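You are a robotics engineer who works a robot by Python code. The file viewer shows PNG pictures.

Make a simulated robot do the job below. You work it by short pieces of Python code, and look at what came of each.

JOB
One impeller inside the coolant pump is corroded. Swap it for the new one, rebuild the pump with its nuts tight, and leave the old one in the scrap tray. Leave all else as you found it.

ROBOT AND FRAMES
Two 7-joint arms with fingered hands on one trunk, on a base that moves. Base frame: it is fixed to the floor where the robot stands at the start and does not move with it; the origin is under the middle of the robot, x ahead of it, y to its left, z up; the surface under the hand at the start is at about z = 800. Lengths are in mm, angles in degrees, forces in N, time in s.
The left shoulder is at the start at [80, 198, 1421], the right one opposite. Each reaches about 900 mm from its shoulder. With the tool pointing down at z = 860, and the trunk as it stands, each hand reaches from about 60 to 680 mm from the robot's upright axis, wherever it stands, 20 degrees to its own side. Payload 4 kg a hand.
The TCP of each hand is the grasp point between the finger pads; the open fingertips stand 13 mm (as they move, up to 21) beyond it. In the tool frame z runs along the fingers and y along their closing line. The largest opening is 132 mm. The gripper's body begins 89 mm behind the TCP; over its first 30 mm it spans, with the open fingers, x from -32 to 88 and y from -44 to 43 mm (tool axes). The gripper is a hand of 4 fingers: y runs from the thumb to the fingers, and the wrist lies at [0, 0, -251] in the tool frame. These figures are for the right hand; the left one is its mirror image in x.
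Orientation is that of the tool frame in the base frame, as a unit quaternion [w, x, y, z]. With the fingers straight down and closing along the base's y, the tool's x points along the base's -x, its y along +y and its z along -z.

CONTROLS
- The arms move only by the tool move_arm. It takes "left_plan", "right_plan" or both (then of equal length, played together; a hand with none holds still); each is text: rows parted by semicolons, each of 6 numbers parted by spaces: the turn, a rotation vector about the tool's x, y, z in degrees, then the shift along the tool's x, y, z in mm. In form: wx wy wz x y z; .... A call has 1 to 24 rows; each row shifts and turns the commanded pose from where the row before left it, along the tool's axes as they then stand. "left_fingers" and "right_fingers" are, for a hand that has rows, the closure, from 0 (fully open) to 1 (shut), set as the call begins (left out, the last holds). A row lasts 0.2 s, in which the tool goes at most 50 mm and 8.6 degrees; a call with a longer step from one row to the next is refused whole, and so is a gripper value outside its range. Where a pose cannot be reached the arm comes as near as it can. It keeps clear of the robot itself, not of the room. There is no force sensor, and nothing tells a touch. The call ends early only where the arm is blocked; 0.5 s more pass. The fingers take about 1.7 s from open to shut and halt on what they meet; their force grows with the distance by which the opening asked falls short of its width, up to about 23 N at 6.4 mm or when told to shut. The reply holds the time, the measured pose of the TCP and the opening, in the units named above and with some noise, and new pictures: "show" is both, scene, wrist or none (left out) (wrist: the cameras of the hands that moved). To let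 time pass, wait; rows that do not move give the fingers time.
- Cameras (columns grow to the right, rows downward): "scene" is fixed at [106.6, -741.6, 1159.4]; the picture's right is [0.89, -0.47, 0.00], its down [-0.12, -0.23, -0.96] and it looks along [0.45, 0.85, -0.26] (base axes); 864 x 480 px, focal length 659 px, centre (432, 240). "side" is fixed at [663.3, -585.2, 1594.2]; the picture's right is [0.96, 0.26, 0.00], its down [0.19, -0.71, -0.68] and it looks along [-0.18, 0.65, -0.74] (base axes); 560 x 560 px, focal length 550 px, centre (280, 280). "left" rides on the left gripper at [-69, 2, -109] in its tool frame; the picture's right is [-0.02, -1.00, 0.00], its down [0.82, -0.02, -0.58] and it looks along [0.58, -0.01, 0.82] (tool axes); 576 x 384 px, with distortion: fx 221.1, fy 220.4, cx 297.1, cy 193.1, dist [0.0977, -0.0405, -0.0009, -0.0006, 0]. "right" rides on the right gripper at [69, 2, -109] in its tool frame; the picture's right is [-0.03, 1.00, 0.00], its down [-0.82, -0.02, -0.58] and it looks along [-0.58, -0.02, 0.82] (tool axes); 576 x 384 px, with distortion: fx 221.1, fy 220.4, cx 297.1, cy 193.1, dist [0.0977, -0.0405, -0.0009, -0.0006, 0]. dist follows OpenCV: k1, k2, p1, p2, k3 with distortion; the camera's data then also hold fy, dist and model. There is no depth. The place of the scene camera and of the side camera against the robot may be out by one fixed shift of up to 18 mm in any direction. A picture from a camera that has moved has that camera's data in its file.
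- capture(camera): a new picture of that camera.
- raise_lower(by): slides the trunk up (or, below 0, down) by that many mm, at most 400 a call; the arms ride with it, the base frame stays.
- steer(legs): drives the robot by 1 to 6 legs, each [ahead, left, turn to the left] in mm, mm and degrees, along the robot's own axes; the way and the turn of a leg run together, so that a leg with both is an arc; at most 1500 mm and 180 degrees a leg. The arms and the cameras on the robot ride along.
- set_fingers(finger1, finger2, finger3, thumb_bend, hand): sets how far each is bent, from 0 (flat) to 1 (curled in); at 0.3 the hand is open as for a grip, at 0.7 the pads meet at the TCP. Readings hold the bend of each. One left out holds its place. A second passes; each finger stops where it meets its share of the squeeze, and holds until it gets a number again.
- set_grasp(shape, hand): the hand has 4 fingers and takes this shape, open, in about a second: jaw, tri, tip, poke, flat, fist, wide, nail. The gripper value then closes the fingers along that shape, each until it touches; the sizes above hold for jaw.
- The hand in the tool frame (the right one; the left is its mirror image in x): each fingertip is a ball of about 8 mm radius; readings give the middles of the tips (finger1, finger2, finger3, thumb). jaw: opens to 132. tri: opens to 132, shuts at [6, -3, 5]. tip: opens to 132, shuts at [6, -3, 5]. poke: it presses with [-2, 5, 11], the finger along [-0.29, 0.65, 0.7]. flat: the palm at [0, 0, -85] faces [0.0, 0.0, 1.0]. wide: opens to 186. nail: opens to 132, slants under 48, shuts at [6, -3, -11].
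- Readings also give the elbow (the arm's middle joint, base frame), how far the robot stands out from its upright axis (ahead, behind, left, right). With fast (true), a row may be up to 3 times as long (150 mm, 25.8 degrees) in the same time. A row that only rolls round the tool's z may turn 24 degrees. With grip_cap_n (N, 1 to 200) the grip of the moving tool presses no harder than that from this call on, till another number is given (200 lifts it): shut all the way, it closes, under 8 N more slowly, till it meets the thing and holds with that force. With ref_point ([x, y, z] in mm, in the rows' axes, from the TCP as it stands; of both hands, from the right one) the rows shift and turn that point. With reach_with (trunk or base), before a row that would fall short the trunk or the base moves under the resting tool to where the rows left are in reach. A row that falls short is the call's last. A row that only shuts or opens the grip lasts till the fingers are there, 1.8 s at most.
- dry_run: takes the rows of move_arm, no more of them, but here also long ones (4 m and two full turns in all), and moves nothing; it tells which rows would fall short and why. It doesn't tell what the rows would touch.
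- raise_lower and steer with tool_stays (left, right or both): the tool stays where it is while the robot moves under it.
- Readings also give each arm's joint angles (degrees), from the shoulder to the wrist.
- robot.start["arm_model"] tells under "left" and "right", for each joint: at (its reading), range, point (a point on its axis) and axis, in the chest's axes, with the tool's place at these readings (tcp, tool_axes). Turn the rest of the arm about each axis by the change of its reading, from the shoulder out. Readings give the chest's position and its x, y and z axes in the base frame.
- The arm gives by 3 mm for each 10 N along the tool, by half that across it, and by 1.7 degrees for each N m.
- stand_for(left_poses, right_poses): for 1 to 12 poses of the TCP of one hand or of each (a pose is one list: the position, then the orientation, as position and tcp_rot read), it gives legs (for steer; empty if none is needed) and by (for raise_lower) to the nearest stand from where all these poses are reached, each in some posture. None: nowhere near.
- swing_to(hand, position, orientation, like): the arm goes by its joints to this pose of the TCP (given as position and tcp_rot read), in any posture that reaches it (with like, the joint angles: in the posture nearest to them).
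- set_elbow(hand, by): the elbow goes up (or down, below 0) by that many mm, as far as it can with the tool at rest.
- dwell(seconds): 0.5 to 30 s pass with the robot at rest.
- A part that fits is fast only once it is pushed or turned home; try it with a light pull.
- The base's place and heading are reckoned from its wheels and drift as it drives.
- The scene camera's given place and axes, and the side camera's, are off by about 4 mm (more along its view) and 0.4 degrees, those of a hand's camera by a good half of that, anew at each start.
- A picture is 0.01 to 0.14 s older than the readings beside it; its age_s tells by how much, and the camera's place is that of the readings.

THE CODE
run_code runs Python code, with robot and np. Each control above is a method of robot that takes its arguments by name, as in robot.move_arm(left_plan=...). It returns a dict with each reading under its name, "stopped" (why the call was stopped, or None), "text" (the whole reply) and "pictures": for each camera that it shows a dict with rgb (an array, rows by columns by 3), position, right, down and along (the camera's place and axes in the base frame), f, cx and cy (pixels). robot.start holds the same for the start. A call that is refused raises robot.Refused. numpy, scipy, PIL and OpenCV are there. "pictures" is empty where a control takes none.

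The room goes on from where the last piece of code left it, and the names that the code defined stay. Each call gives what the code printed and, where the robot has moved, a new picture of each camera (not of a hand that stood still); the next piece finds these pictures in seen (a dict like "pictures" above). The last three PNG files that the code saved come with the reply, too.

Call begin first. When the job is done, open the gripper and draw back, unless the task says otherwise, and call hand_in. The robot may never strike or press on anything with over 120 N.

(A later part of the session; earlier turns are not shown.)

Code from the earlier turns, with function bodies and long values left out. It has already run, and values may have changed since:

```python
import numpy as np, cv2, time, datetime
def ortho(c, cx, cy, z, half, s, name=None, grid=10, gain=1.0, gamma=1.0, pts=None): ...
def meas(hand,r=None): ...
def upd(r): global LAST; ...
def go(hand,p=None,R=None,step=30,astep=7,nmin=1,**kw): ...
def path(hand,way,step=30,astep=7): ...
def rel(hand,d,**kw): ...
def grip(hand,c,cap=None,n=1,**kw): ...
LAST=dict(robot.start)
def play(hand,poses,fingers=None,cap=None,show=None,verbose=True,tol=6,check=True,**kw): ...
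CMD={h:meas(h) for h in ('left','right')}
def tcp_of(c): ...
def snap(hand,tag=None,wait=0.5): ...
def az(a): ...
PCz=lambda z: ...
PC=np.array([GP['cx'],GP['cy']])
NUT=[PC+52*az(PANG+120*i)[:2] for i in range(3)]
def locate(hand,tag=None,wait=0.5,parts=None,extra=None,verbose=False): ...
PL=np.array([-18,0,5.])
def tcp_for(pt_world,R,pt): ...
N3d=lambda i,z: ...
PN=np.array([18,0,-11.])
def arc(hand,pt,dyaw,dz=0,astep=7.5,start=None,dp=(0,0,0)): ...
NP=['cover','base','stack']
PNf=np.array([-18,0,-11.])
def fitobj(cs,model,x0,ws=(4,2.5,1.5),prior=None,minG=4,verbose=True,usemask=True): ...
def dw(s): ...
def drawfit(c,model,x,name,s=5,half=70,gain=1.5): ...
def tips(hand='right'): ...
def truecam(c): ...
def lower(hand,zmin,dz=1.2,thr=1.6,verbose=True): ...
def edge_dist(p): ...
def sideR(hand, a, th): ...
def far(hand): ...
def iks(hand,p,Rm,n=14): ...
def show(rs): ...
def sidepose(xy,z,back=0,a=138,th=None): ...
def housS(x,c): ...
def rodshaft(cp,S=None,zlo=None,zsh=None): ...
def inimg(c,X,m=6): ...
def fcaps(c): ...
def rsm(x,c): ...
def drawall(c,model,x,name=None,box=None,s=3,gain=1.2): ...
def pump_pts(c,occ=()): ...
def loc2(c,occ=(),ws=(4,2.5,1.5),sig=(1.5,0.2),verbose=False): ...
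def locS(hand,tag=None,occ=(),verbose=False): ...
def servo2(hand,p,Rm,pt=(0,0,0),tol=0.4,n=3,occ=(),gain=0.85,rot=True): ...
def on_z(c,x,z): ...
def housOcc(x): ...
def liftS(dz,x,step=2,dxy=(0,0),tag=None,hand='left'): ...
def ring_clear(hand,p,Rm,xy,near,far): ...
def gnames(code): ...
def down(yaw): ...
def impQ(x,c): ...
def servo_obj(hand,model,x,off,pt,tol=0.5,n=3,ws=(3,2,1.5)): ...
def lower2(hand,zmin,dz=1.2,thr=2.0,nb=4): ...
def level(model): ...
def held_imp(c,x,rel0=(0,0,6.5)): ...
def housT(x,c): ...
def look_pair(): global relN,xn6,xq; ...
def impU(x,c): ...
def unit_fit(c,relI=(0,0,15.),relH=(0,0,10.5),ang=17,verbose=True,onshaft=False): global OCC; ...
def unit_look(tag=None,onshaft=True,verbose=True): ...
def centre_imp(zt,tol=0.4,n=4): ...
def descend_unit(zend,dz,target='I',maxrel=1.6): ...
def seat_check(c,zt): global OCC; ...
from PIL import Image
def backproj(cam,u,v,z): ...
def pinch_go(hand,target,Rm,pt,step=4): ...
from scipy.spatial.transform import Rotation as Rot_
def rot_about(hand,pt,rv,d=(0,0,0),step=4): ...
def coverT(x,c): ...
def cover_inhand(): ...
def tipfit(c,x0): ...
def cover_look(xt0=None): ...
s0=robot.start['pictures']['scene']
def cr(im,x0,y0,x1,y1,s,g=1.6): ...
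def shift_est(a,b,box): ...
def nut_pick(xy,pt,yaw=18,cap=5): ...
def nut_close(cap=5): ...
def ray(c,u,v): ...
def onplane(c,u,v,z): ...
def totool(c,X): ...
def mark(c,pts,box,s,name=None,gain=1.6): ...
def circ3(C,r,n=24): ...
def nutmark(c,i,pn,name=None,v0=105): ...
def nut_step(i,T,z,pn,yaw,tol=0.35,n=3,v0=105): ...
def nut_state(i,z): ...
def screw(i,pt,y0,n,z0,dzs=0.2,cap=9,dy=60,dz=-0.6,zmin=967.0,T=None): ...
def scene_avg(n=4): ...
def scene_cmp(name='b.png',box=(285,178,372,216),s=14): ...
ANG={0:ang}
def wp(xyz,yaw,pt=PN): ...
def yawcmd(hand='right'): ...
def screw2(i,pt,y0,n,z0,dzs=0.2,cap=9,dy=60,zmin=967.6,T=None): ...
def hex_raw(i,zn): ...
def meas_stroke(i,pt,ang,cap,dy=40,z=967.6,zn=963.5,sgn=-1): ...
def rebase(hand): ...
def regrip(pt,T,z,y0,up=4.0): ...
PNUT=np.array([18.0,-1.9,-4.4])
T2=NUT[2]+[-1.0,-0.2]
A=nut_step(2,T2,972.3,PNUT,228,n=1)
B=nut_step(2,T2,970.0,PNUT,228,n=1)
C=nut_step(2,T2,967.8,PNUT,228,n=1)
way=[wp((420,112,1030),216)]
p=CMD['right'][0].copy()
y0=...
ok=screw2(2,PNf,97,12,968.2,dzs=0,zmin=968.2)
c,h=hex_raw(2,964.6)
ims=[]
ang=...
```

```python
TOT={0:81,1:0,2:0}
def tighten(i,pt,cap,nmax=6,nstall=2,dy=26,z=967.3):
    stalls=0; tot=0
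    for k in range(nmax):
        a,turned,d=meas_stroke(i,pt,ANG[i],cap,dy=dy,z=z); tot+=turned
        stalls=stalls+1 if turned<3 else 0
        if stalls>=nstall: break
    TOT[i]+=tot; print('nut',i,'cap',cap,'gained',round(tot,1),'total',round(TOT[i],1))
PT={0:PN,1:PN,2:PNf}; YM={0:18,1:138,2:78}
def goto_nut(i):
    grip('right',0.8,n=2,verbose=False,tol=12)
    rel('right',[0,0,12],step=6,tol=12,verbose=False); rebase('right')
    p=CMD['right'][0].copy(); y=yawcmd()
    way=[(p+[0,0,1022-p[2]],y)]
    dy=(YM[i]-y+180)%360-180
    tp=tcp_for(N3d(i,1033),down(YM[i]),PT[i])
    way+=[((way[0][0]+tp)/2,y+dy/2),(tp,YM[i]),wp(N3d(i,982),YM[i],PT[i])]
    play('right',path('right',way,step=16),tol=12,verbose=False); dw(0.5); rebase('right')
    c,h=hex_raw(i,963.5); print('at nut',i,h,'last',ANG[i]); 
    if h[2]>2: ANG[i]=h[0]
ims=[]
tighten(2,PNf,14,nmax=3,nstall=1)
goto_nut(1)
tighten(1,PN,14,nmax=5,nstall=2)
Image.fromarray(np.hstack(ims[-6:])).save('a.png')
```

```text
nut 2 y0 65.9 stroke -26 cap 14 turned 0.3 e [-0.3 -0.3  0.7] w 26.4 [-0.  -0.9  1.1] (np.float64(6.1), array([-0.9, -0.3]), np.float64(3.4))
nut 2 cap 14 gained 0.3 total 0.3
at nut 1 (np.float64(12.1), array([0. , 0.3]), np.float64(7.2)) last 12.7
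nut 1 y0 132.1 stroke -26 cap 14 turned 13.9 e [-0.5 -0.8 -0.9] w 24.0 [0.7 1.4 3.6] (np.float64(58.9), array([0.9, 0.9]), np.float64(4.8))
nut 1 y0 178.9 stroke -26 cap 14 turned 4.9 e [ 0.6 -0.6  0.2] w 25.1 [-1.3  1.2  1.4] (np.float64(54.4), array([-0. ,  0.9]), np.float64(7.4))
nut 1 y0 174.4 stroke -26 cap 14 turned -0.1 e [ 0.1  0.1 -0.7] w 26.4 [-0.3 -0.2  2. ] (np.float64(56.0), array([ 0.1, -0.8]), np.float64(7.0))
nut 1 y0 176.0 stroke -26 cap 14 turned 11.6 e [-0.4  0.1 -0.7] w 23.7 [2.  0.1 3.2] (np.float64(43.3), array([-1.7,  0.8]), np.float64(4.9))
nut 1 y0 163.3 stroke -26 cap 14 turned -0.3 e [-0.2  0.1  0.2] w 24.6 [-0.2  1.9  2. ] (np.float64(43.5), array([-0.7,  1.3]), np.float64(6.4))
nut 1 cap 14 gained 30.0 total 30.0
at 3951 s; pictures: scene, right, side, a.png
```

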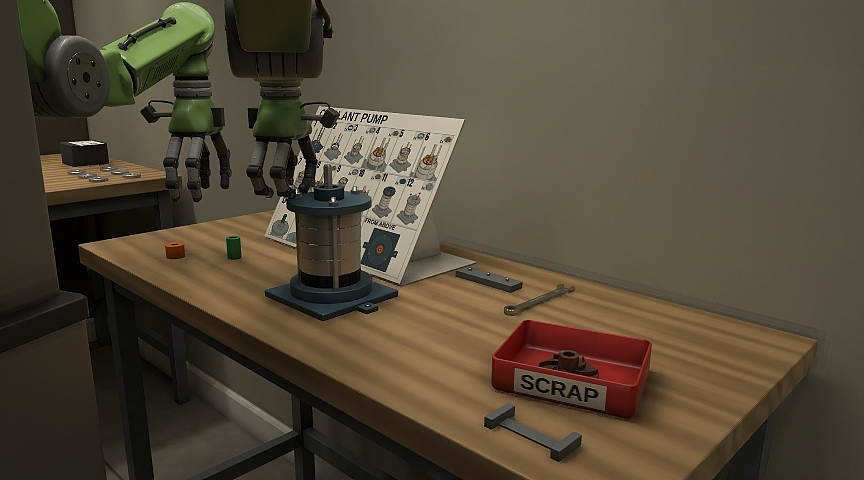

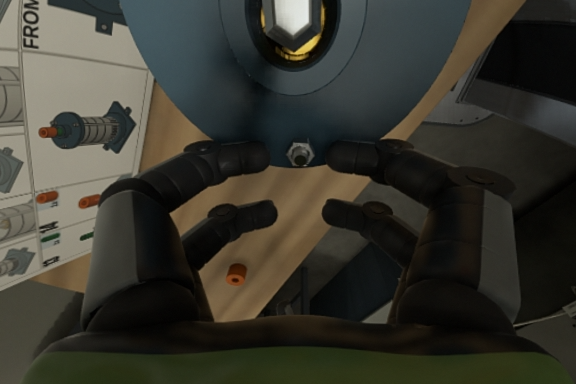

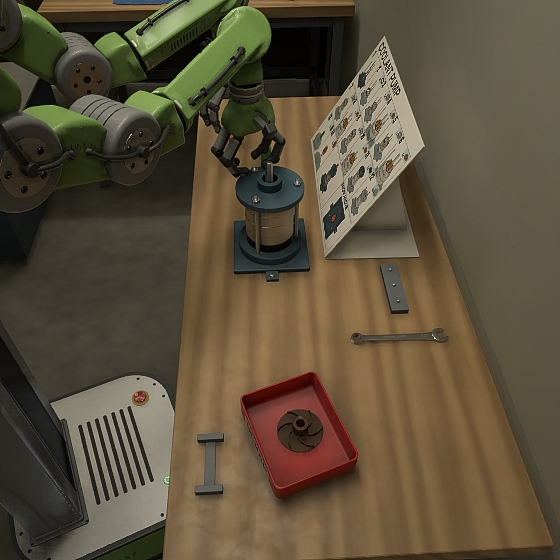

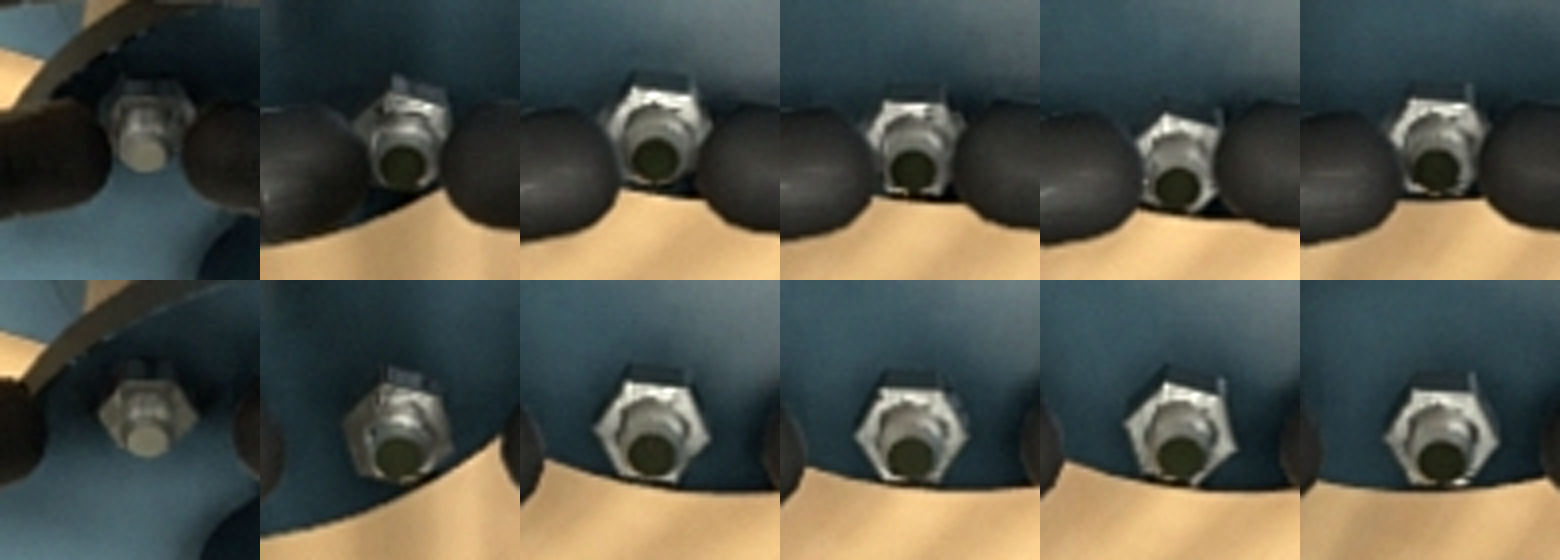

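```python
ims=[]
tighten(1,PN,20,nmax=7,nstall=3)
goto_nut(2)
tighten(2,PNf,20,nmax=7,nstall=3)
goto_nut(0)
tighten(0,PN,20,nmax=7,nstall=3)
Image.fromarray(np.hstack(ims[-6:])).save('a.png')
```

```text
nut 1 y0 163.5 stroke -26 cap 20 turned -0.3 e [ 0.5 -0.1 -0. ] w 25.6 [-1.3  0.   2.5] (np.float64(43.2), array([-0.9,  0.7]), np.float64(7.4))
nut 1 y0 163.2 stroke -26 cap 20 turned 2.9 e [ 0.   0.4 -0.5] w 25.3 [-0.3  0.   2.2] (np.float64(40.0), array([-1.1,  0.1]), np.float64(7.1))
nut 1 y0 160.0 stroke -26 cap 20 turned 0.8 e [-0.3  0.3 -0.3] w 23.9 [0.5 0.2 2.6] (np.float64(39.7), array([-1.5,  0.5]), np.float64(5.7))
nut 1 cap 20 gained 3.4 total 33.4
at nut 2 (np.float64(5.6), array([0.2, 0.6]), np.float64(4.4)) last 6.1
nut 2 y0 65.6 stroke -26 cap 20 turned 20.9 e [ 0.   1.4 -2.1] w 23.9 [-0.7 -0.7  2.4] (np.float64(43.5), array([ 0.6, -0.9]), np.float64(3.6))
nut 2 y0 103.5 stroke -26 cap 20 turned 21.9 e [-0.1 -0.  -0.5] w 23.3 [-0.6 -1.2 -0.3] (np.float64(21.1), array([-0.1, -0. ]), np.float64(2.4))
nut 2 y0 81.1 stroke -26 cap 20 turned 16.7 e [ 0.1 -0.5  0.3] w 24.3 [-0.7 -0.9  1.4] (np.float64(6.3), array([-0.3, -0.5]), np.float64(2.4))
nut 2 y0 66.3 stroke -26 cap 20 turned 5.7 e [0.7 0.2 0.3] w 24.4 [-1.1  0.4  1.1] (np.float64(59.5), array([1.2, 1.1]), np.float64(3.1))
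nut 2 y0 119.5 stroke -26 cap 20 turned -0.4 e [ 0.2 -0.1 -0.2] w 26.8 [-0.3  1.9  1.5] (np.float64(0.3), array([0.3, 1.2]), np.float64(4.3))
nut 2 y0 120.3 stroke -26 cap 20 turned -1.6 e [ 0.3 -0.5  0.6] w 25.2 [-0.1  0.8  0. ] (np.float64(59.7), array([ 0.3, -0.9]), np.float64(4.6))
nut 2 y0 119.7 stroke -26 cap 20 turned -1.6 e [ 0.2  0.6 -0.2] w 25.5 [0.9 0.2 1.9] (np.float64(59.9), array([0.6, 0. ]), np.float64(4.4))
nut 2 cap 20 gained 61.6 total 61.9
at nut 0 (np.float64(20.1), array([-0. , -1.2]), np.float64(7.3)) last 3.4
nut 0 y0 20.1 stroke -26 cap 20 turned -1.0 e [ 0.8  0.3 -1.1] w 24.6 [-0.6  0.   1.3] (np.float64(21.5), array([ 0.3, -0.5]), np.float64(4.6))
nut 0 y0 21.5 stroke -26 cap 20 turned 0.9 e [ 0.  -0.  -0.8] w 24.4 [-0.4 -0.5  3.9] (np.float64(20.1), array([-0.3,  0.2]), np.float64(5.7))
nut 0 y0 20.1 stroke -26 cap 20 turned 1.0 e [-0.3  0.5  0.3] w 25.0 [0.5 0.2 2.4] (np.float64(18.7), array([ 0.2, -1.8]), np.float64(4.3))
nut 0 cap 20 gained 0.9 total 81.9
at 4119 s; pictures: scene, right, side, a.png
```

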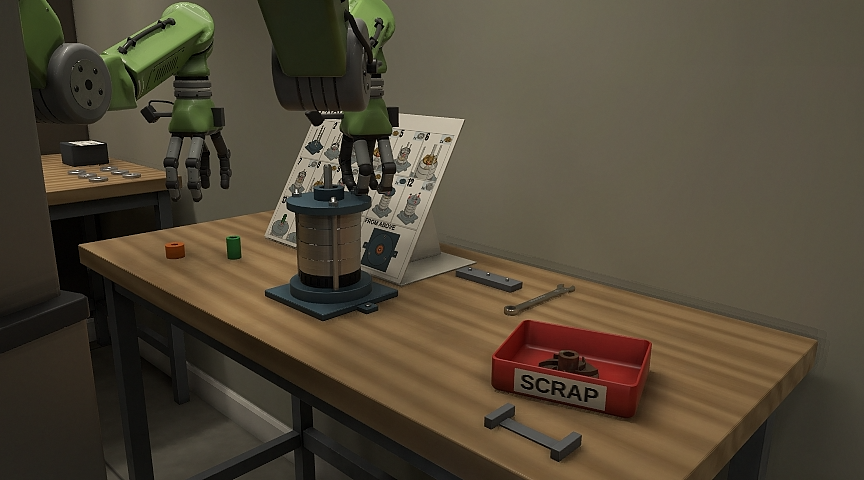

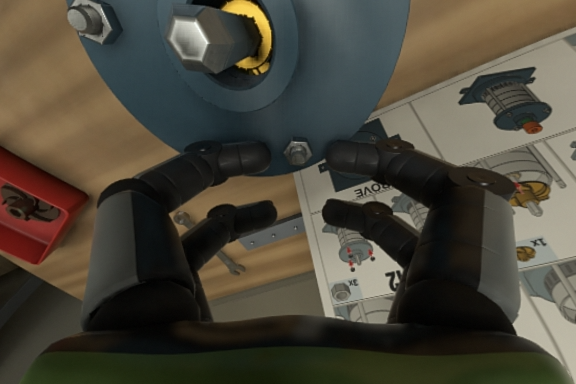

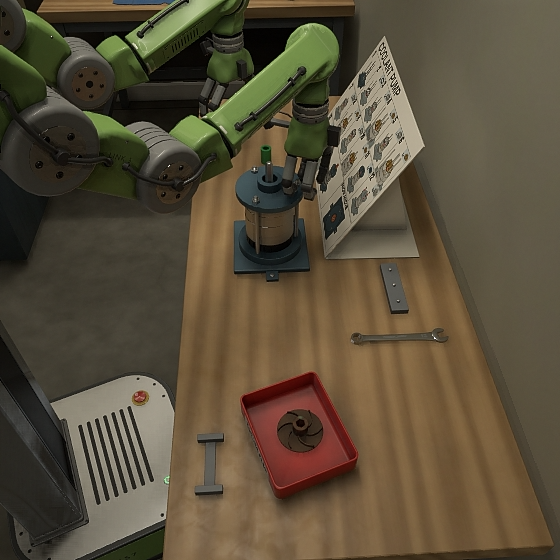

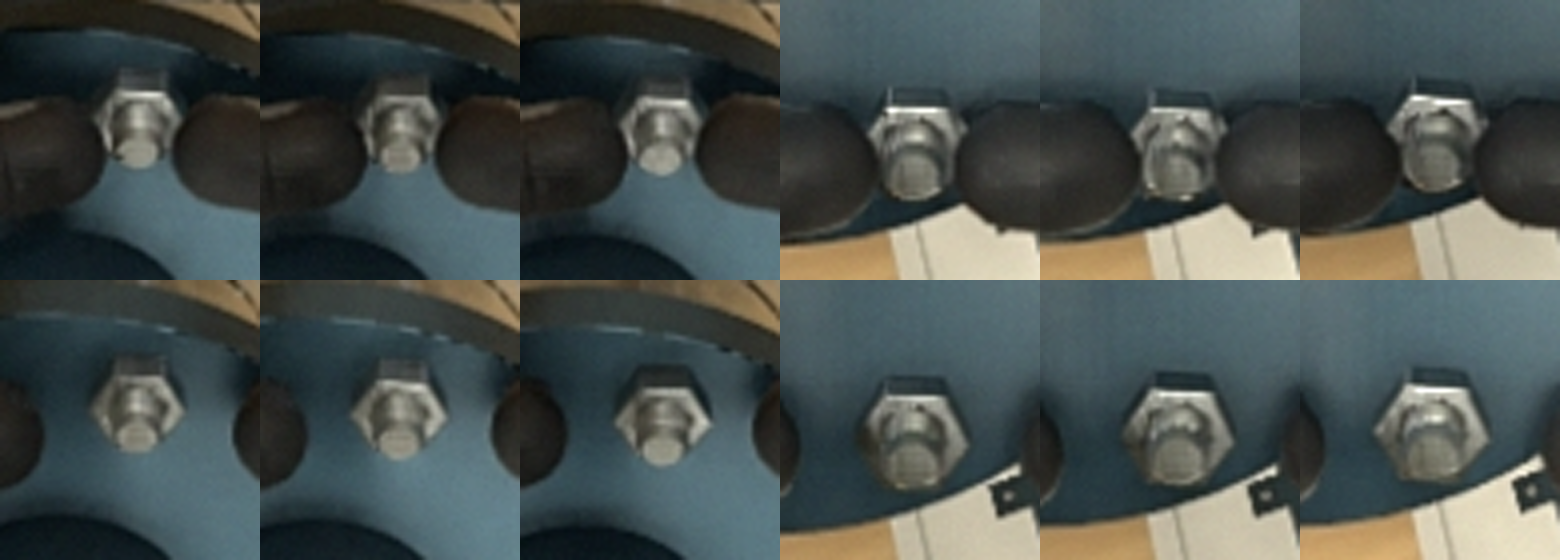

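```python
def angs(i,n=3):
    out=[]
    for k in range(n):
        c,h=hex_raw(i,963.5); out.append(h[0])
    return out
for rnd in range(2):
    for i in (0,1,2):
        goto_nut(i); print('   t',LAST['time'],i,angs(i))
    if rnd==0: dw(30); dw(30)
rel('right',[0,-25,60],step=12,tol=12)
go('right',(520,30,1040),30,step=20,tol=12); dw(0.5)
acc=scene_cmp(box=(280,178,378,225),s=12)
print('cover L',shift_est(s0['rgb'],acc,(284,200,326,216)),'cover R',shift_est(s0['rgb'],acc,(342,198,374,216)))
```

```text
at nut 0 (np.float64(18.1), array([-0.3,  0.5]), np.float64(7.2)) last 18.7
   t 4124.3 0 [np.float64(17.9), np.float64(18.1), np.float64(17.9)]
at nut 1 (np.float64(40.1), array([0.1, 0.5]), np.float64(7.5)) last 39.7
   t 4134.0 1 [np.float64(39.9), np.float64(39.8), np.float64(39.9)]
at nut 2 (np.float64(59.9), array([0.2, 0.5]), np.float64(4.6)) last 59.9
   t 4141.7 2 [np.float64(0.2), np.float64(0.5), np.float64(0.1)]
at nut 0 (np.float64(17.3), array([-0.3, -1.2]), np.float64(6.5)) last 18.1
   t 4209.2 0 [np.float64(17.2), np.float64(17.2), np.float64(17.1)]
at nut 1 (np.float64(39.8), array([-0.4,  0.3]), np.float64(7.1)) last 40.1
   t 4218.9 1 [np.float64(40.1), np.float64(40.5), np.float64(40.0)]
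at nut 2 (np.float64(0.9), array([-0.4,  0.8]), np.float64(4.2)) last 59.9
   t 4226.5 2 [np.float64(0.9), np.float64(0.4), np.float64(1.3)]
right t=4229.7 p [ 420.6   87.3 1032.6] yaw 77.7 z-ax [0.003, 0.005, -1.0] err [ 1.3 -2.7  0.6] [ 0.31 -0.2  -0.34] open 24.9 q [-22, -28, 74, 69, 115, 153, 9] 
right t=4232.1 p [ 520.6   27.4 1039.4] yaw 29.5 z-ax [-0.004, -0.001, -1.0] err [ 0.6 -2.6 -0.6] [-0.06  0.22 -0.45] open 24.9 q [-4, -26, 77, 63, 117, 152, 41] 
cover L [ 0.98  0.25 -0.1 ] cover R [0.97 0.25 0.1 ]
at 4233 s; pictures: scene, right, side, b.png
```

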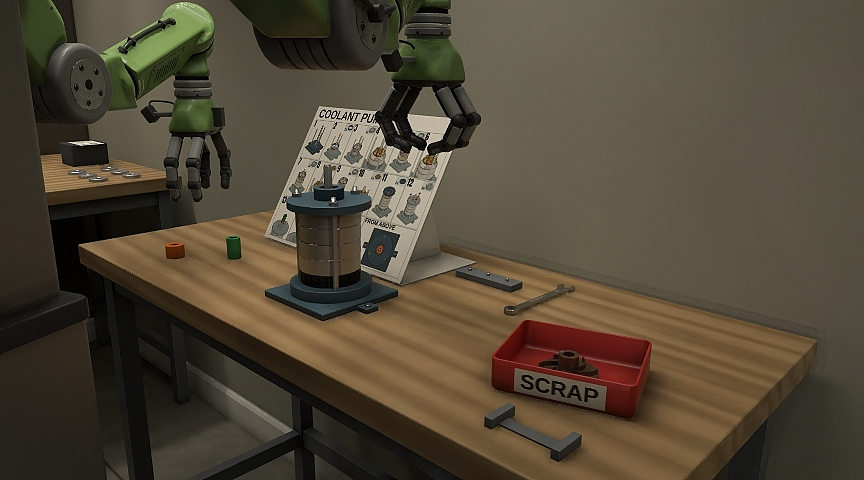

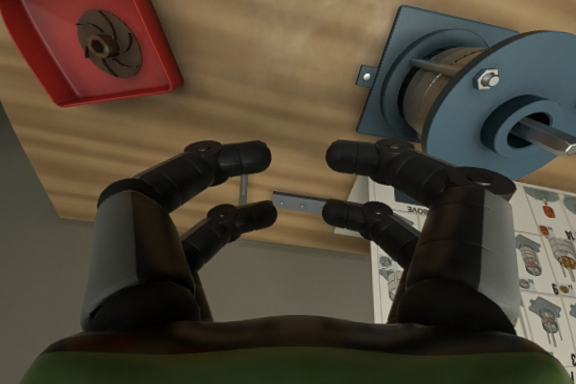

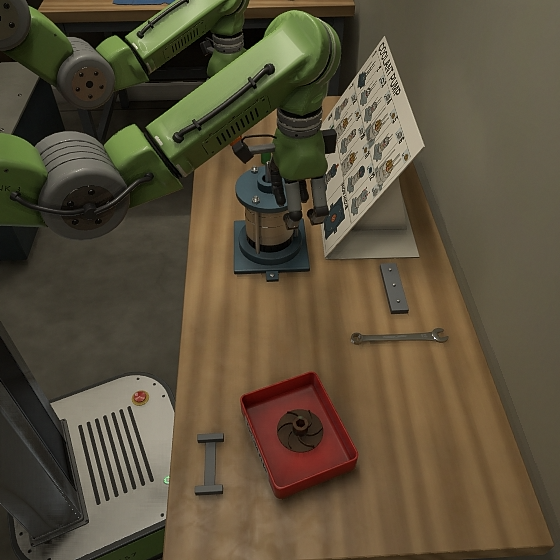

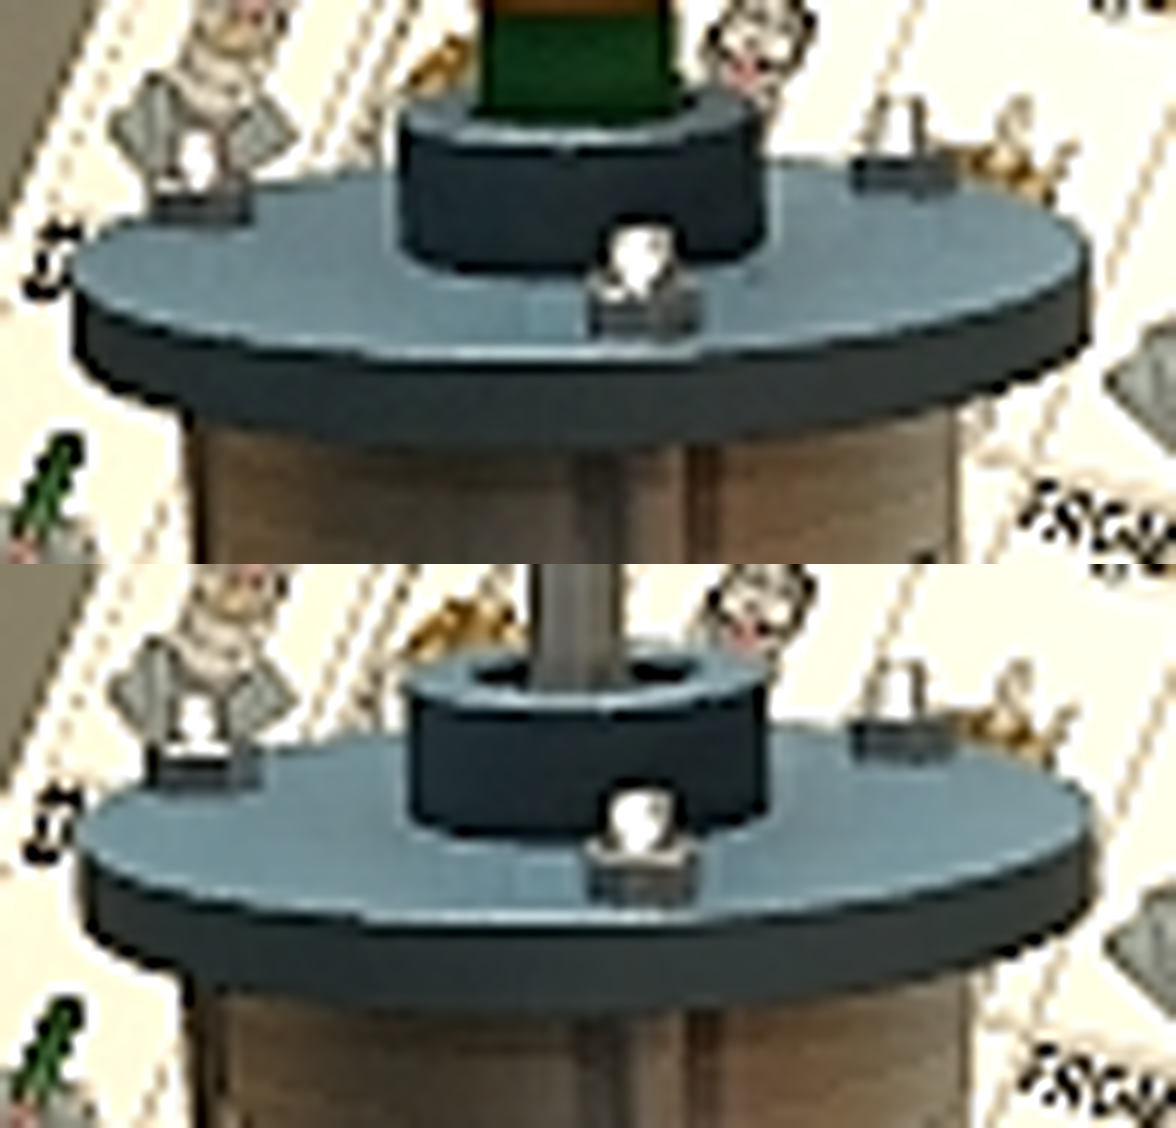

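```python
P0=robot.start['pictures']
Image.fromarray(np.vstack([P0['scene']['rgb'],seen['scene']['rgb']])).save('a.png')
Image.fromarray(np.hstack([P0['side']['rgb'],seen['side']['rgb']])).resize((1680,840),Image.BICUBIC).save('b.png')
```

```text
at 4233 s; pictures: a.png, b.png
```

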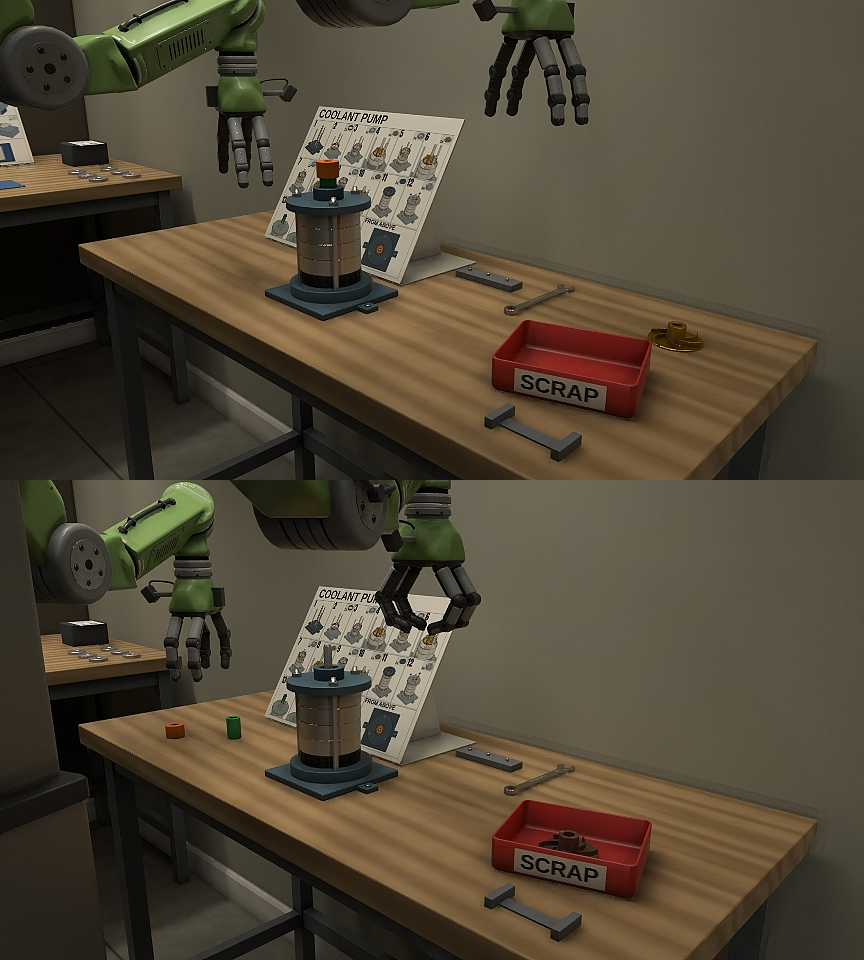

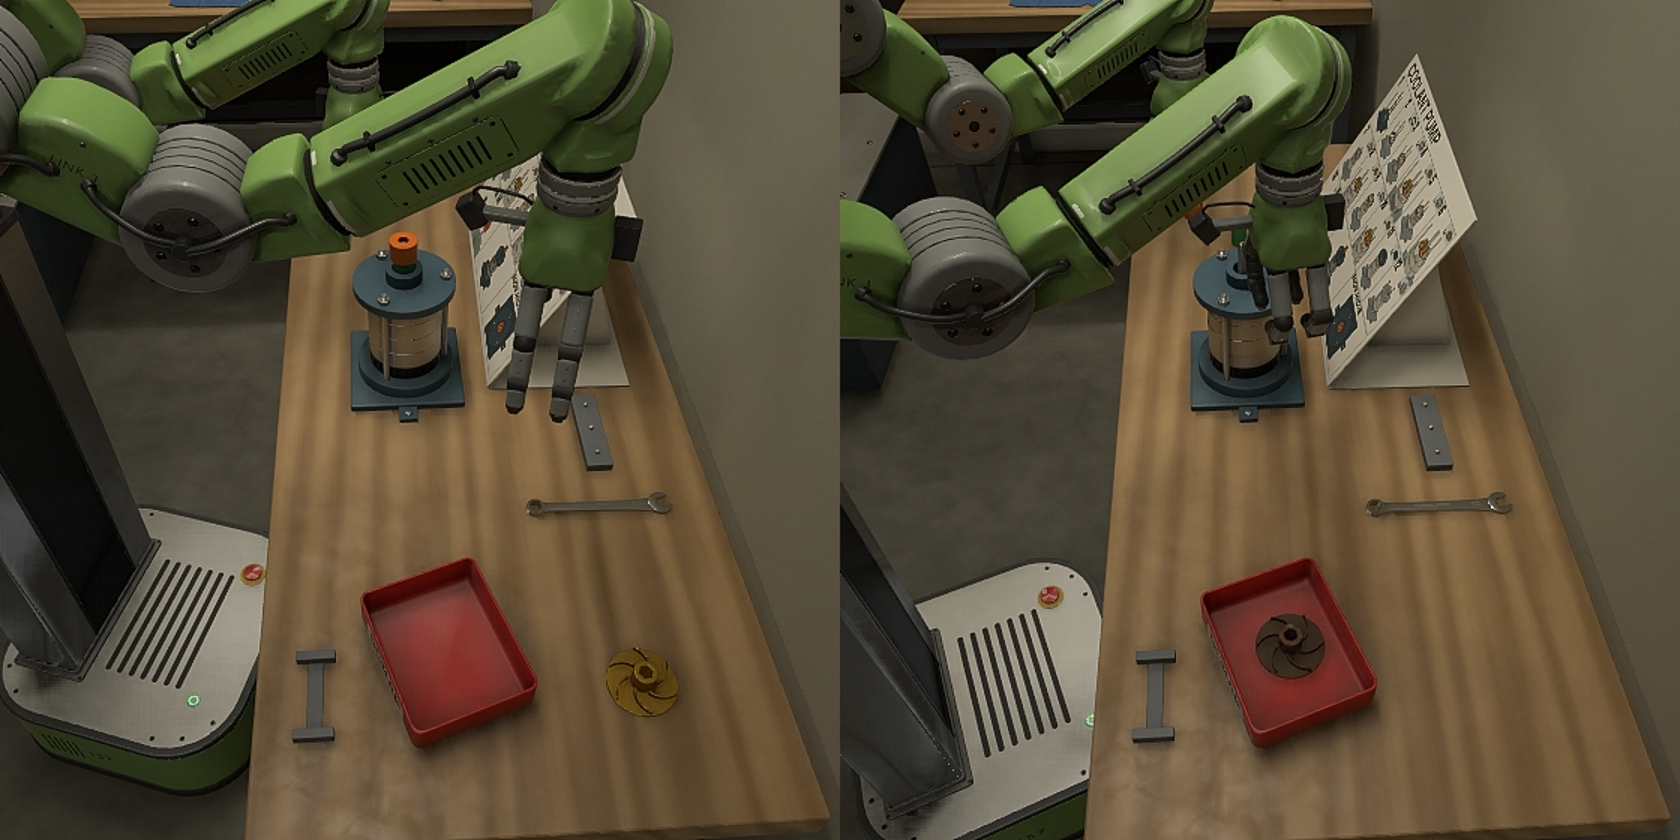

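```python
upd(robot.set_grasp(shape='jaw',hand='right')); grip('right',0.3,cap=200,n=2,verbose=False,tol=12)
play('right',path('right',[((620,-50,1045),18),((640,-90,1050),18)],step=25),tol=12)
def cylmodel(R_,H,rin=None,hexaf=None):
    def m(x,c):
        o=np.array(x[:3]); ang=x[3] if hexaf else 0; k=4 if hexaf else 3
        rv=[x[k],x[k+1],0] if len(x)>k else [0,0,0]
        Rr=Rot_.from_rotvec(np.radians(rv)).as_matrix()
        cam=Rr.T@(np.array(c['position'])-o); X=[];T=[];V_=[]
        a=np.linspace(0,2*np.pi,40,endpoint=False); u=np.c_[np.cos(a),np.sin(a),0*a]; t=np.c_[-np.sin(a),np.cos(a),0*a]
        X.append(u*R_);T.append(t);V_.append(np.ones(40,bool))
        if rin: X.append(u[::2]*rin);T.append(t[::2]);V_.append(np.ones(20,bool))
        if hexaf:
            r=hexaf/np.sqrt(3)
            for j in range(6):
                p0=r*az(ang+60*j)[:2];p1=r*az(ang+60*j+60)[:2]
                for s in (0.2,0.4,0.6,0.8): X.append([[*(p0+(p1-p0)*s),0]]);T.append([[*((p1-p0)/r),0]]);V_.append([True])
        X.append(u*R_-[0,0,H]);T.append(t);V_.append((u[:,:2]@cam[:2])>R_+2)
        d=np.hypot(*cam[:2]); b=np.arctan2(cam[1],cam[0]); w=np.arccos(min(0.999,R_/d))
        for sg in (-1,1):
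            zz=np.linspace(-2,-H+2,8); X.append(np.c_[np.full(8,R_*np.cos(b+sg*w)),np.full(8,R_*np.sin(b+sg*w)),zz]);T.append(np.tile([0,0,1.],(8,1)));V_.append(np.ones(8,bool))
        X=np.vstack(X);T=np.vstack(T);V_=np.concatenate(V_)
        return X@Rr.T+o,T@Rr.T,V_
    return m
sleeveM=cylmodel(12.5,40.2,rin=7.5)
OCC=[]
grip('left',0.62,cap=14,n=5,tol=12)
go('left',tcp_for([345.5,465,872],down(145),PL),145,step=20,tol=12); dw(0.5); rebase('left')
c=snap('left')
xs=fitobj([c],sleeveM,[345.5,465,840.4],ws=(6,4,2.5,1.5)); print(xs)
drawfit(c,sleeveM,xs,'a.png',s=8,half=45)
```

```text
right t=4238.0 p [ 638.9  -94.3 1050.2] yaw 17.7 z-ax [0.002, -0.002, -1.0] err [-1.1 -4.3  0.2] [-0.1  -0.13 -0.28] open 91.4 q [20, -16, 78, 51, 119, 149, 31] 
left t=4240.1 p [290.7 412.2 948.9] yaw 145.0 z-ax [0.001, -0.004, -1.0] err [ 0.7  2.2 -1.1] [-0.25 -0.04 -0.02] open 49.5 q [10, 15, 10, 85, 57, -144, -117] 
left t=4241.8 p [359.9 456.5 876.4] yaw 145.0 z-ax [-0.002, -0.008, -1.0] err [-0.34  1.82 -0.6 ] [-0.44  0.14 -0.02] open 49.5 q [7, 37, -4, 57, 35, -109, -137] 
fit [346.13 464.91 841.46] n [88] cost/pt 0.82
[346.13 464.91 841.46]
at 4243 s; pictures: scene, right, left, side, a.png
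```

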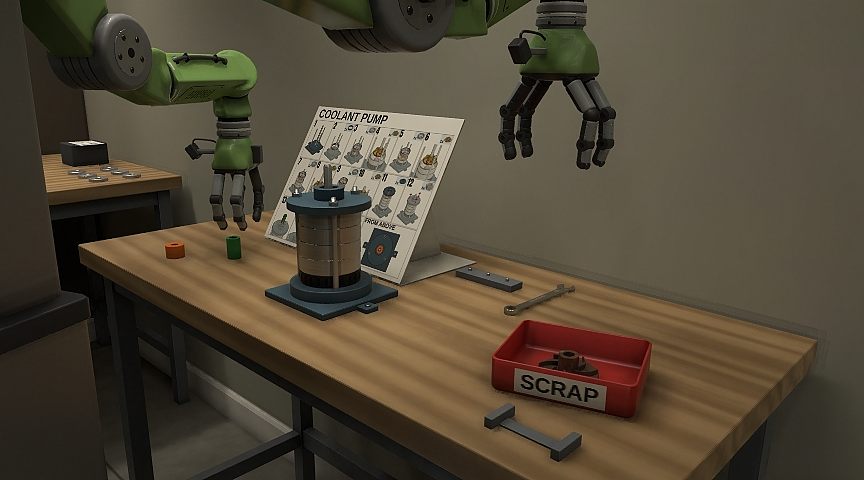

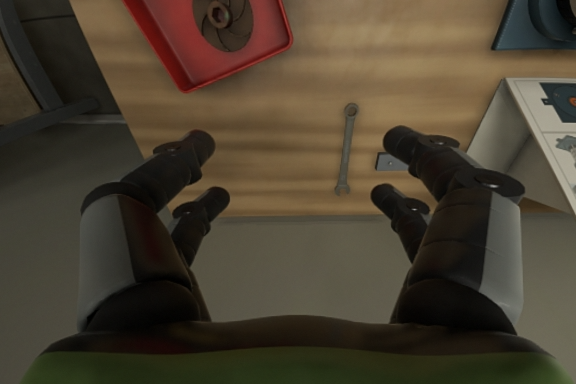

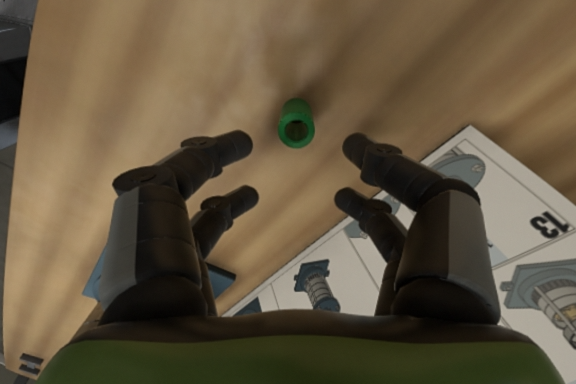

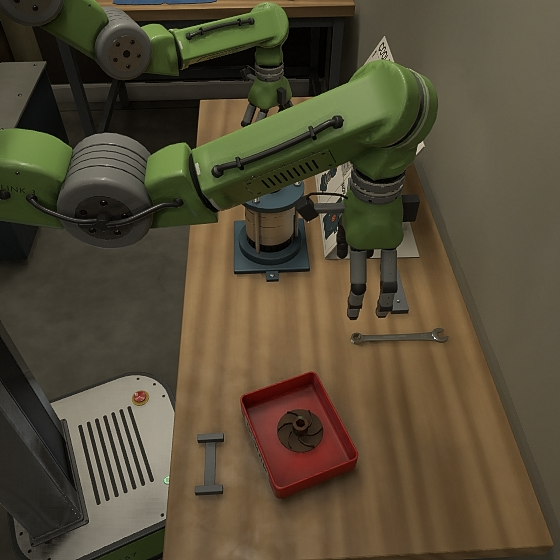

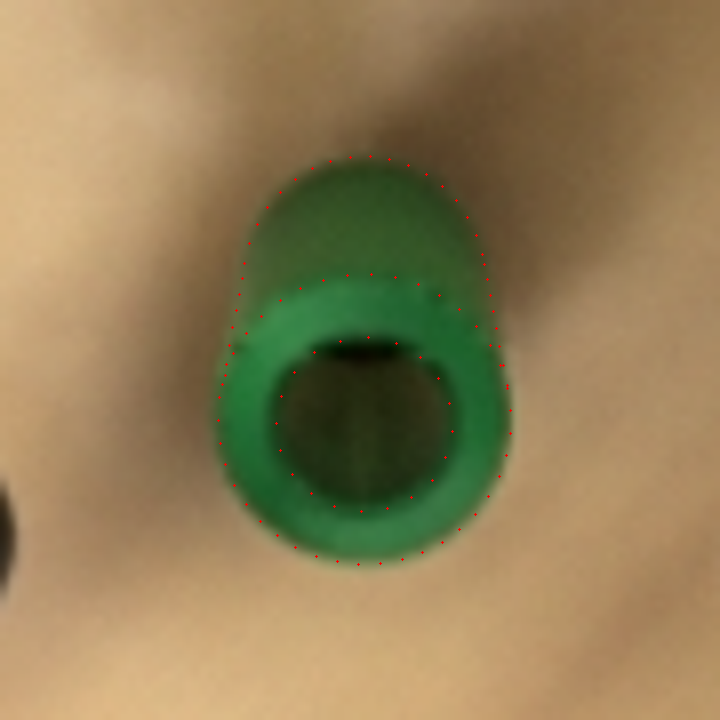

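```python
sleeveM=cylmodel(12.5,40.2,rin=8.1)
grip('left',0.7,n=3,verbose=False,tol=12)
xs,c=servo_obj('left',sleeveM,xs,[0,0,8],PL,n=1,tol=0.5)
xs,c=servo_obj('left',sleeveM,xs,[0,0,-6.3],PL,n=3,tol=0.5)
grip('left',1.0,cap=14,n=7,tol=12); tips('left')
rel('left',[0,0,20],step=5,tol=12)
c=snap('left'); p,R_=tcp_of(c); pp=p+R_@PL
x=fitobj([c],sleeveM,[*(pp+[0,0,6]),0,0],ws=(3,2,1.5)); print(pp,x,x[:3]-pp)
drawfit(c,sleeveM,x,'a.png',s=8,half=50)
```

```text
obj [346.2 464.9 841.6] e [  0.89  -1.8  -22.22]
  obj [346.2 463.7 840. ] e [ 0.29 -0.41 -0.03]
  obj [346.  463.8 840.2] e [  0.17  -0.34 -14.18]
  obj [346.5 465.2 840.2] e [ 0.06 -0.1   0.79]
  obj [346.6 465.2 840.3] e [ 0.1  -0.08  0.84]
  obj [347.6 464.4 839.7] e [-0.19 -0.09 -0.74]
left t=4252.0 p [362.5 454.2 839. ] yaw 145.0 z-ax [0.003, -0.003, -1.0] err [ 1.6  -0.2  -2.48] [-0.18 -0.18 -0.02] open 12.4 q [7, 40, -8, 50, 30, -99, -141] 
[[-18.4, 20.7, 3.9], [18.3, 5.5, 4.0], [18.1, -4.6, 3.1], [-19.2, -14.5, 4.8]] [0.63, 0.71, 0.71, 0.65]
left t=4253.1 p [359.9 455.5 860.8] yaw 145.0 z-ax [0.003, -0.003, -1.0] err [-1.    1.1  -0.68] [-0.18 -0.18 -0.02] open 12.4 q [7, 38, -5, 54, 33, -105, -138] 
fit [343.42 464.06 862.31  -0.04   0.1 ] n [48] cost/pt 0.67
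[345.08 466.01 855.62] [343.42 464.06 862.31  -0.04   0.1 ] [-1.66 -1.95  6.69]
at 4254 s; pictures: scene, left, side, a.png
```

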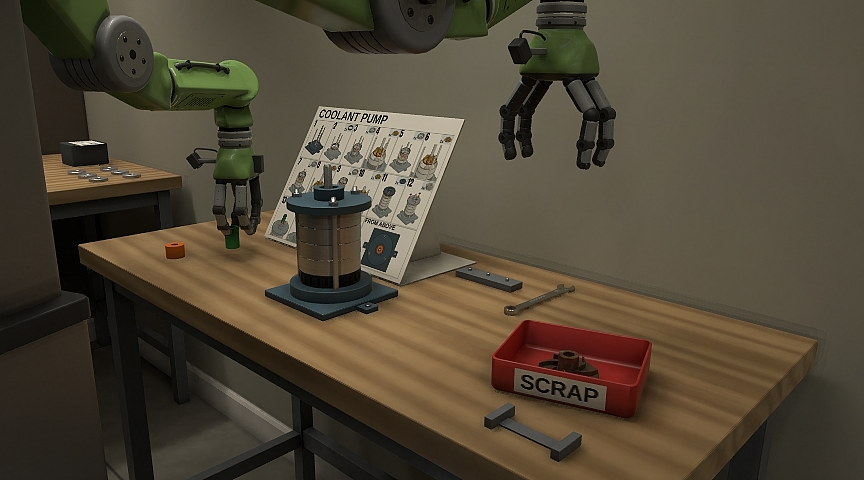

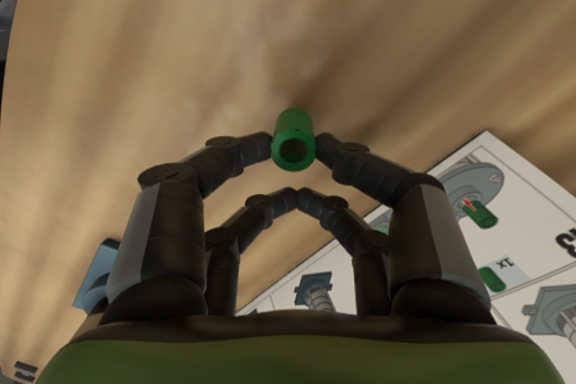

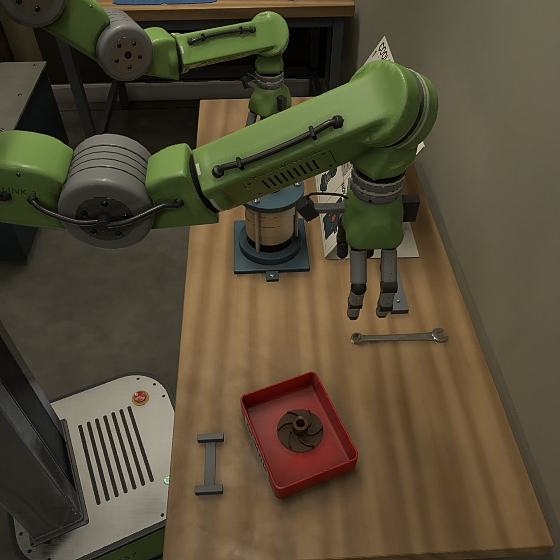

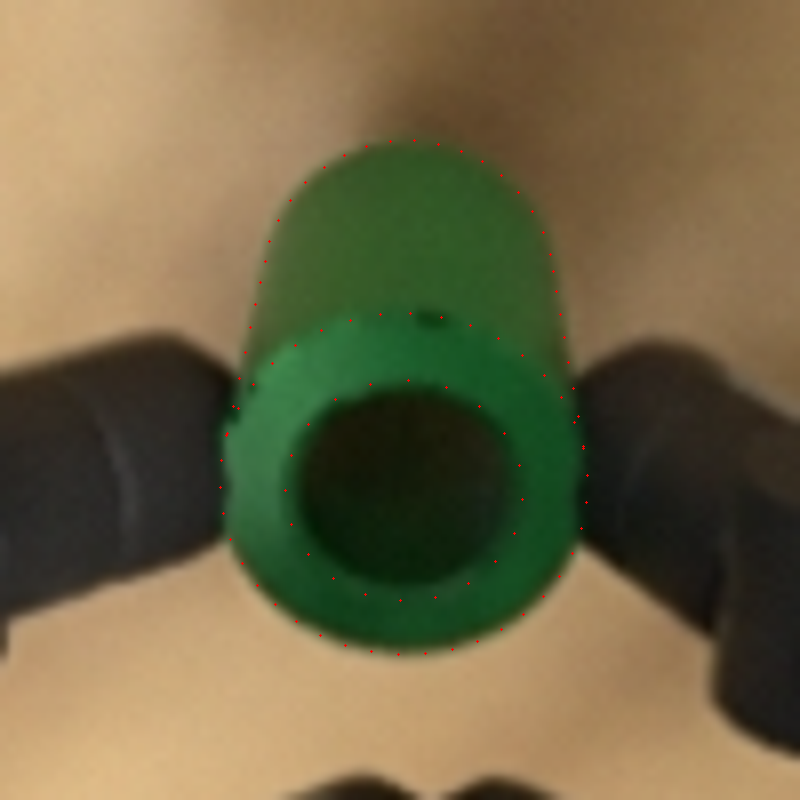

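```python
sleeveM=cylmodel(12.5,40.2,rin=7.4)
PS=totool(c,x[:3]); print(PS)
def lw(xyz,yaw=145,pt=None): return (tcp_for(list(xyz),down(yaw),PS if pt is None else pt),yaw)
play('left',path('left',[lw((330,440,950)),lw((345,310,1050)),lw((400,230,1066)),lw(PCz(1066))],step=16),tol=12); dw(0.5); rebase('left')
def part_look(model,rel0,x_extra=(),name=None):
    c=locate('left',parts=NP,extra=None); p,R_=tcp_of(c)
    x=fitobj([c],model,[*(p+R_@rel0),*x_extra,0,0],ws=(3,2,1.5),verbose=False)
    if name: drawfit(c,model,x,name,s=8,half=55)
    print('tcp',np.round(p,1),'raw',np.round(meas('left')[0],1),'part',np.round(x,2),'tool',np.round(totool(c,x[:3]),2))
    return c,x
c,x=part_look(sleeveM,PS)
xt=tipfit(c,list(PC)); print(xt)
mark(c,[(circ3(PCz(1009),4.4),(255,0,0)),(circ3(PCz(974.5),14.2),(255,255,0))],(230,50,360,190),7,'a.png',gain=1.5)
```

```text
[-18.21   2.56  -1.69]
left t=4260.9 p [ 449.3  173.2 1065.4] yaw 145.0 z-ax [0.002, -0.001, -1.0] err [-2.34  0.44  1.09] [-0.03 -0.11 -0.02] open 12.0 q [-27, -2, 72, 42, 58, -146, -79] 
tcp [ 448.9  173.1 1064.8] raw [ 449.2  173.2 1065.5] part [ 432.78  182.66 1066.67   -1.11    0.64] tool [-18.71   1.4   -1.99]
[438.05 182.5 ]
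at 4262 s; pictures: scene, left, side, a.png
```

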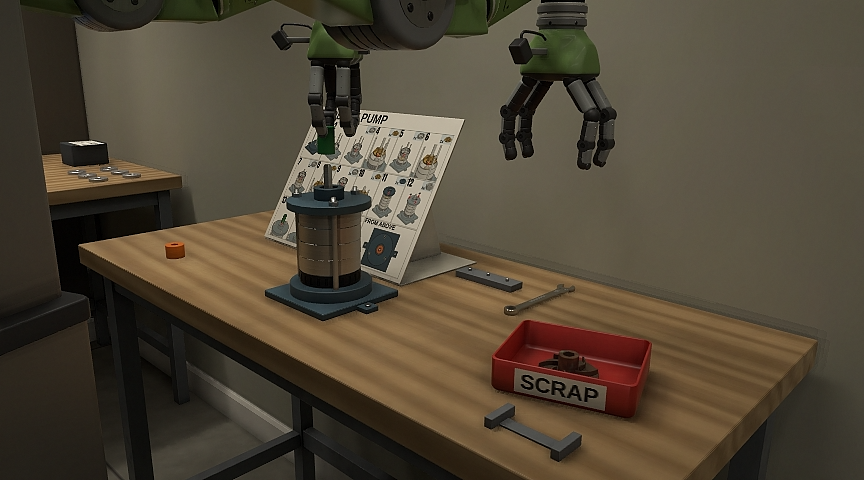

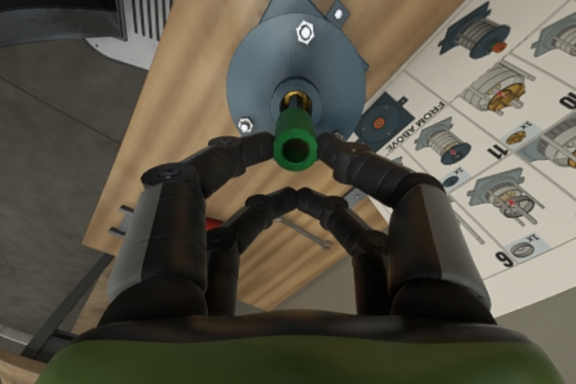

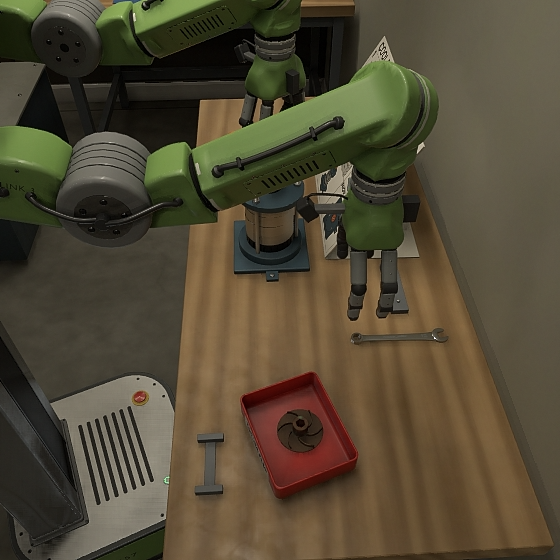

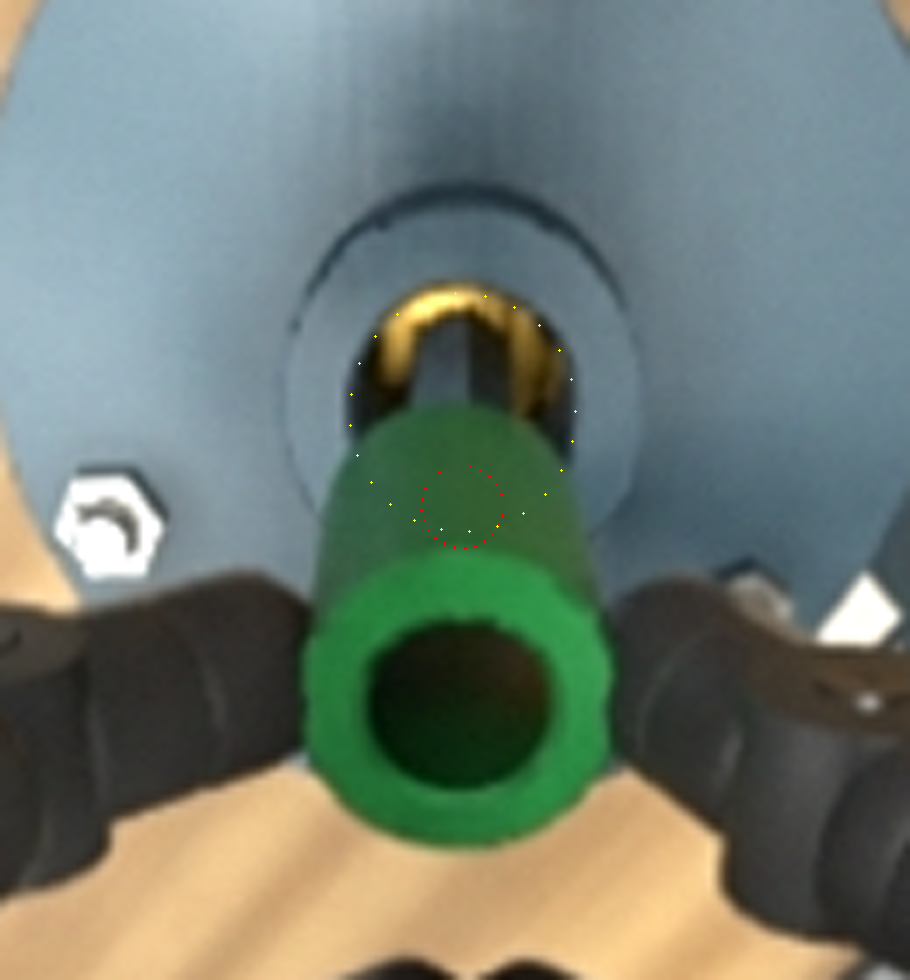

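```python
def bottom(x,H):
    Rr=Rot_.from_rotvec(np.radians([x[-2],x[-1],0])).as_matrix(); return x[:3]+Rr@np.array([0,0,-H])
TS=np.array([434.9,181.1])
def part_step(model,H,z,x,gain=0.8,x_extra=()):
    global PS
    e=np.r_[(TS-bottom(x,H)[:2])*gain,z-x[2]]
    rel('left',e,step=4,verbose=False,tol=12)
    c,x=part_look(model,PS,x_extra); PS=totool(c,x[:3]); return c,x
for k in range(4):
    c,x=part_step(sleeveM,40.2,1053,x)
    if np.abs(TS-bottom(x,40.2)[:2]).max()<0.6 and abs(x[2]-1053)<1.5: break
z0=PS[2]
for z in (1048,1044,1040,1034):
    c,x=part_step(sleeveM,40.2,z,x,gain=0.6)
    if PS[2]<z0-1.5 or np.hypot(*x[-2:])>5: print('rides up'); break
drawfit(c,sleeveM,x,'a.png',s=8,half=55)
```

```text
tcp [ 451.6  171.6 1051.6] raw [ 451.8  171.8 1052.5] part [ 435.33  181.06 1053.52   -0.91    0.41] tool [-18.76   1.62  -2.  ]
tcp [ 451.   171.7 1050.8] raw [ 451.4  171.6 1051.6] part [ 434.7   181.08 1052.7    -0.93    0.37] tool [-18.76   1.65  -1.98]
tcp [ 451.8  172.  1051.2] raw [ 452.4  172.  1052.5] part [ 435.55  181.43 1052.96   -0.95    0.46] tool [-18.68   1.61  -1.8 ]
tcp [ 451.8  172.6 1046. ] raw [ 452.8  172.7 1047.1] part [ 435.71  181.99 1047.57   -1.07    0.75] tool [-18.54   1.55  -1.63]
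tcp [ 451.2  172.8 1042.1] raw [ 451.5  172.7 1042.3] part [ 434.96  182.45 1044.27   -1.17    0.96] tool [-18.83   1.43  -2.26]
tcp [ 451.8  172.3 1037.6] raw [ 452.5  172.5 1038.7] part [ 435.66  181.98 1039.99   -0.4     2.15] tool [-18.8    1.35  -2.4 ]
tcp [ 452.1  172.1 1032.1] raw [ 452.3  172.5 1032. ] part [ 435.97  181.5  1034.01   -0.2     2.85] tool [-18.63   1.51  -2.03]
at 4271 s; pictures: scene, left, side, a.png
```

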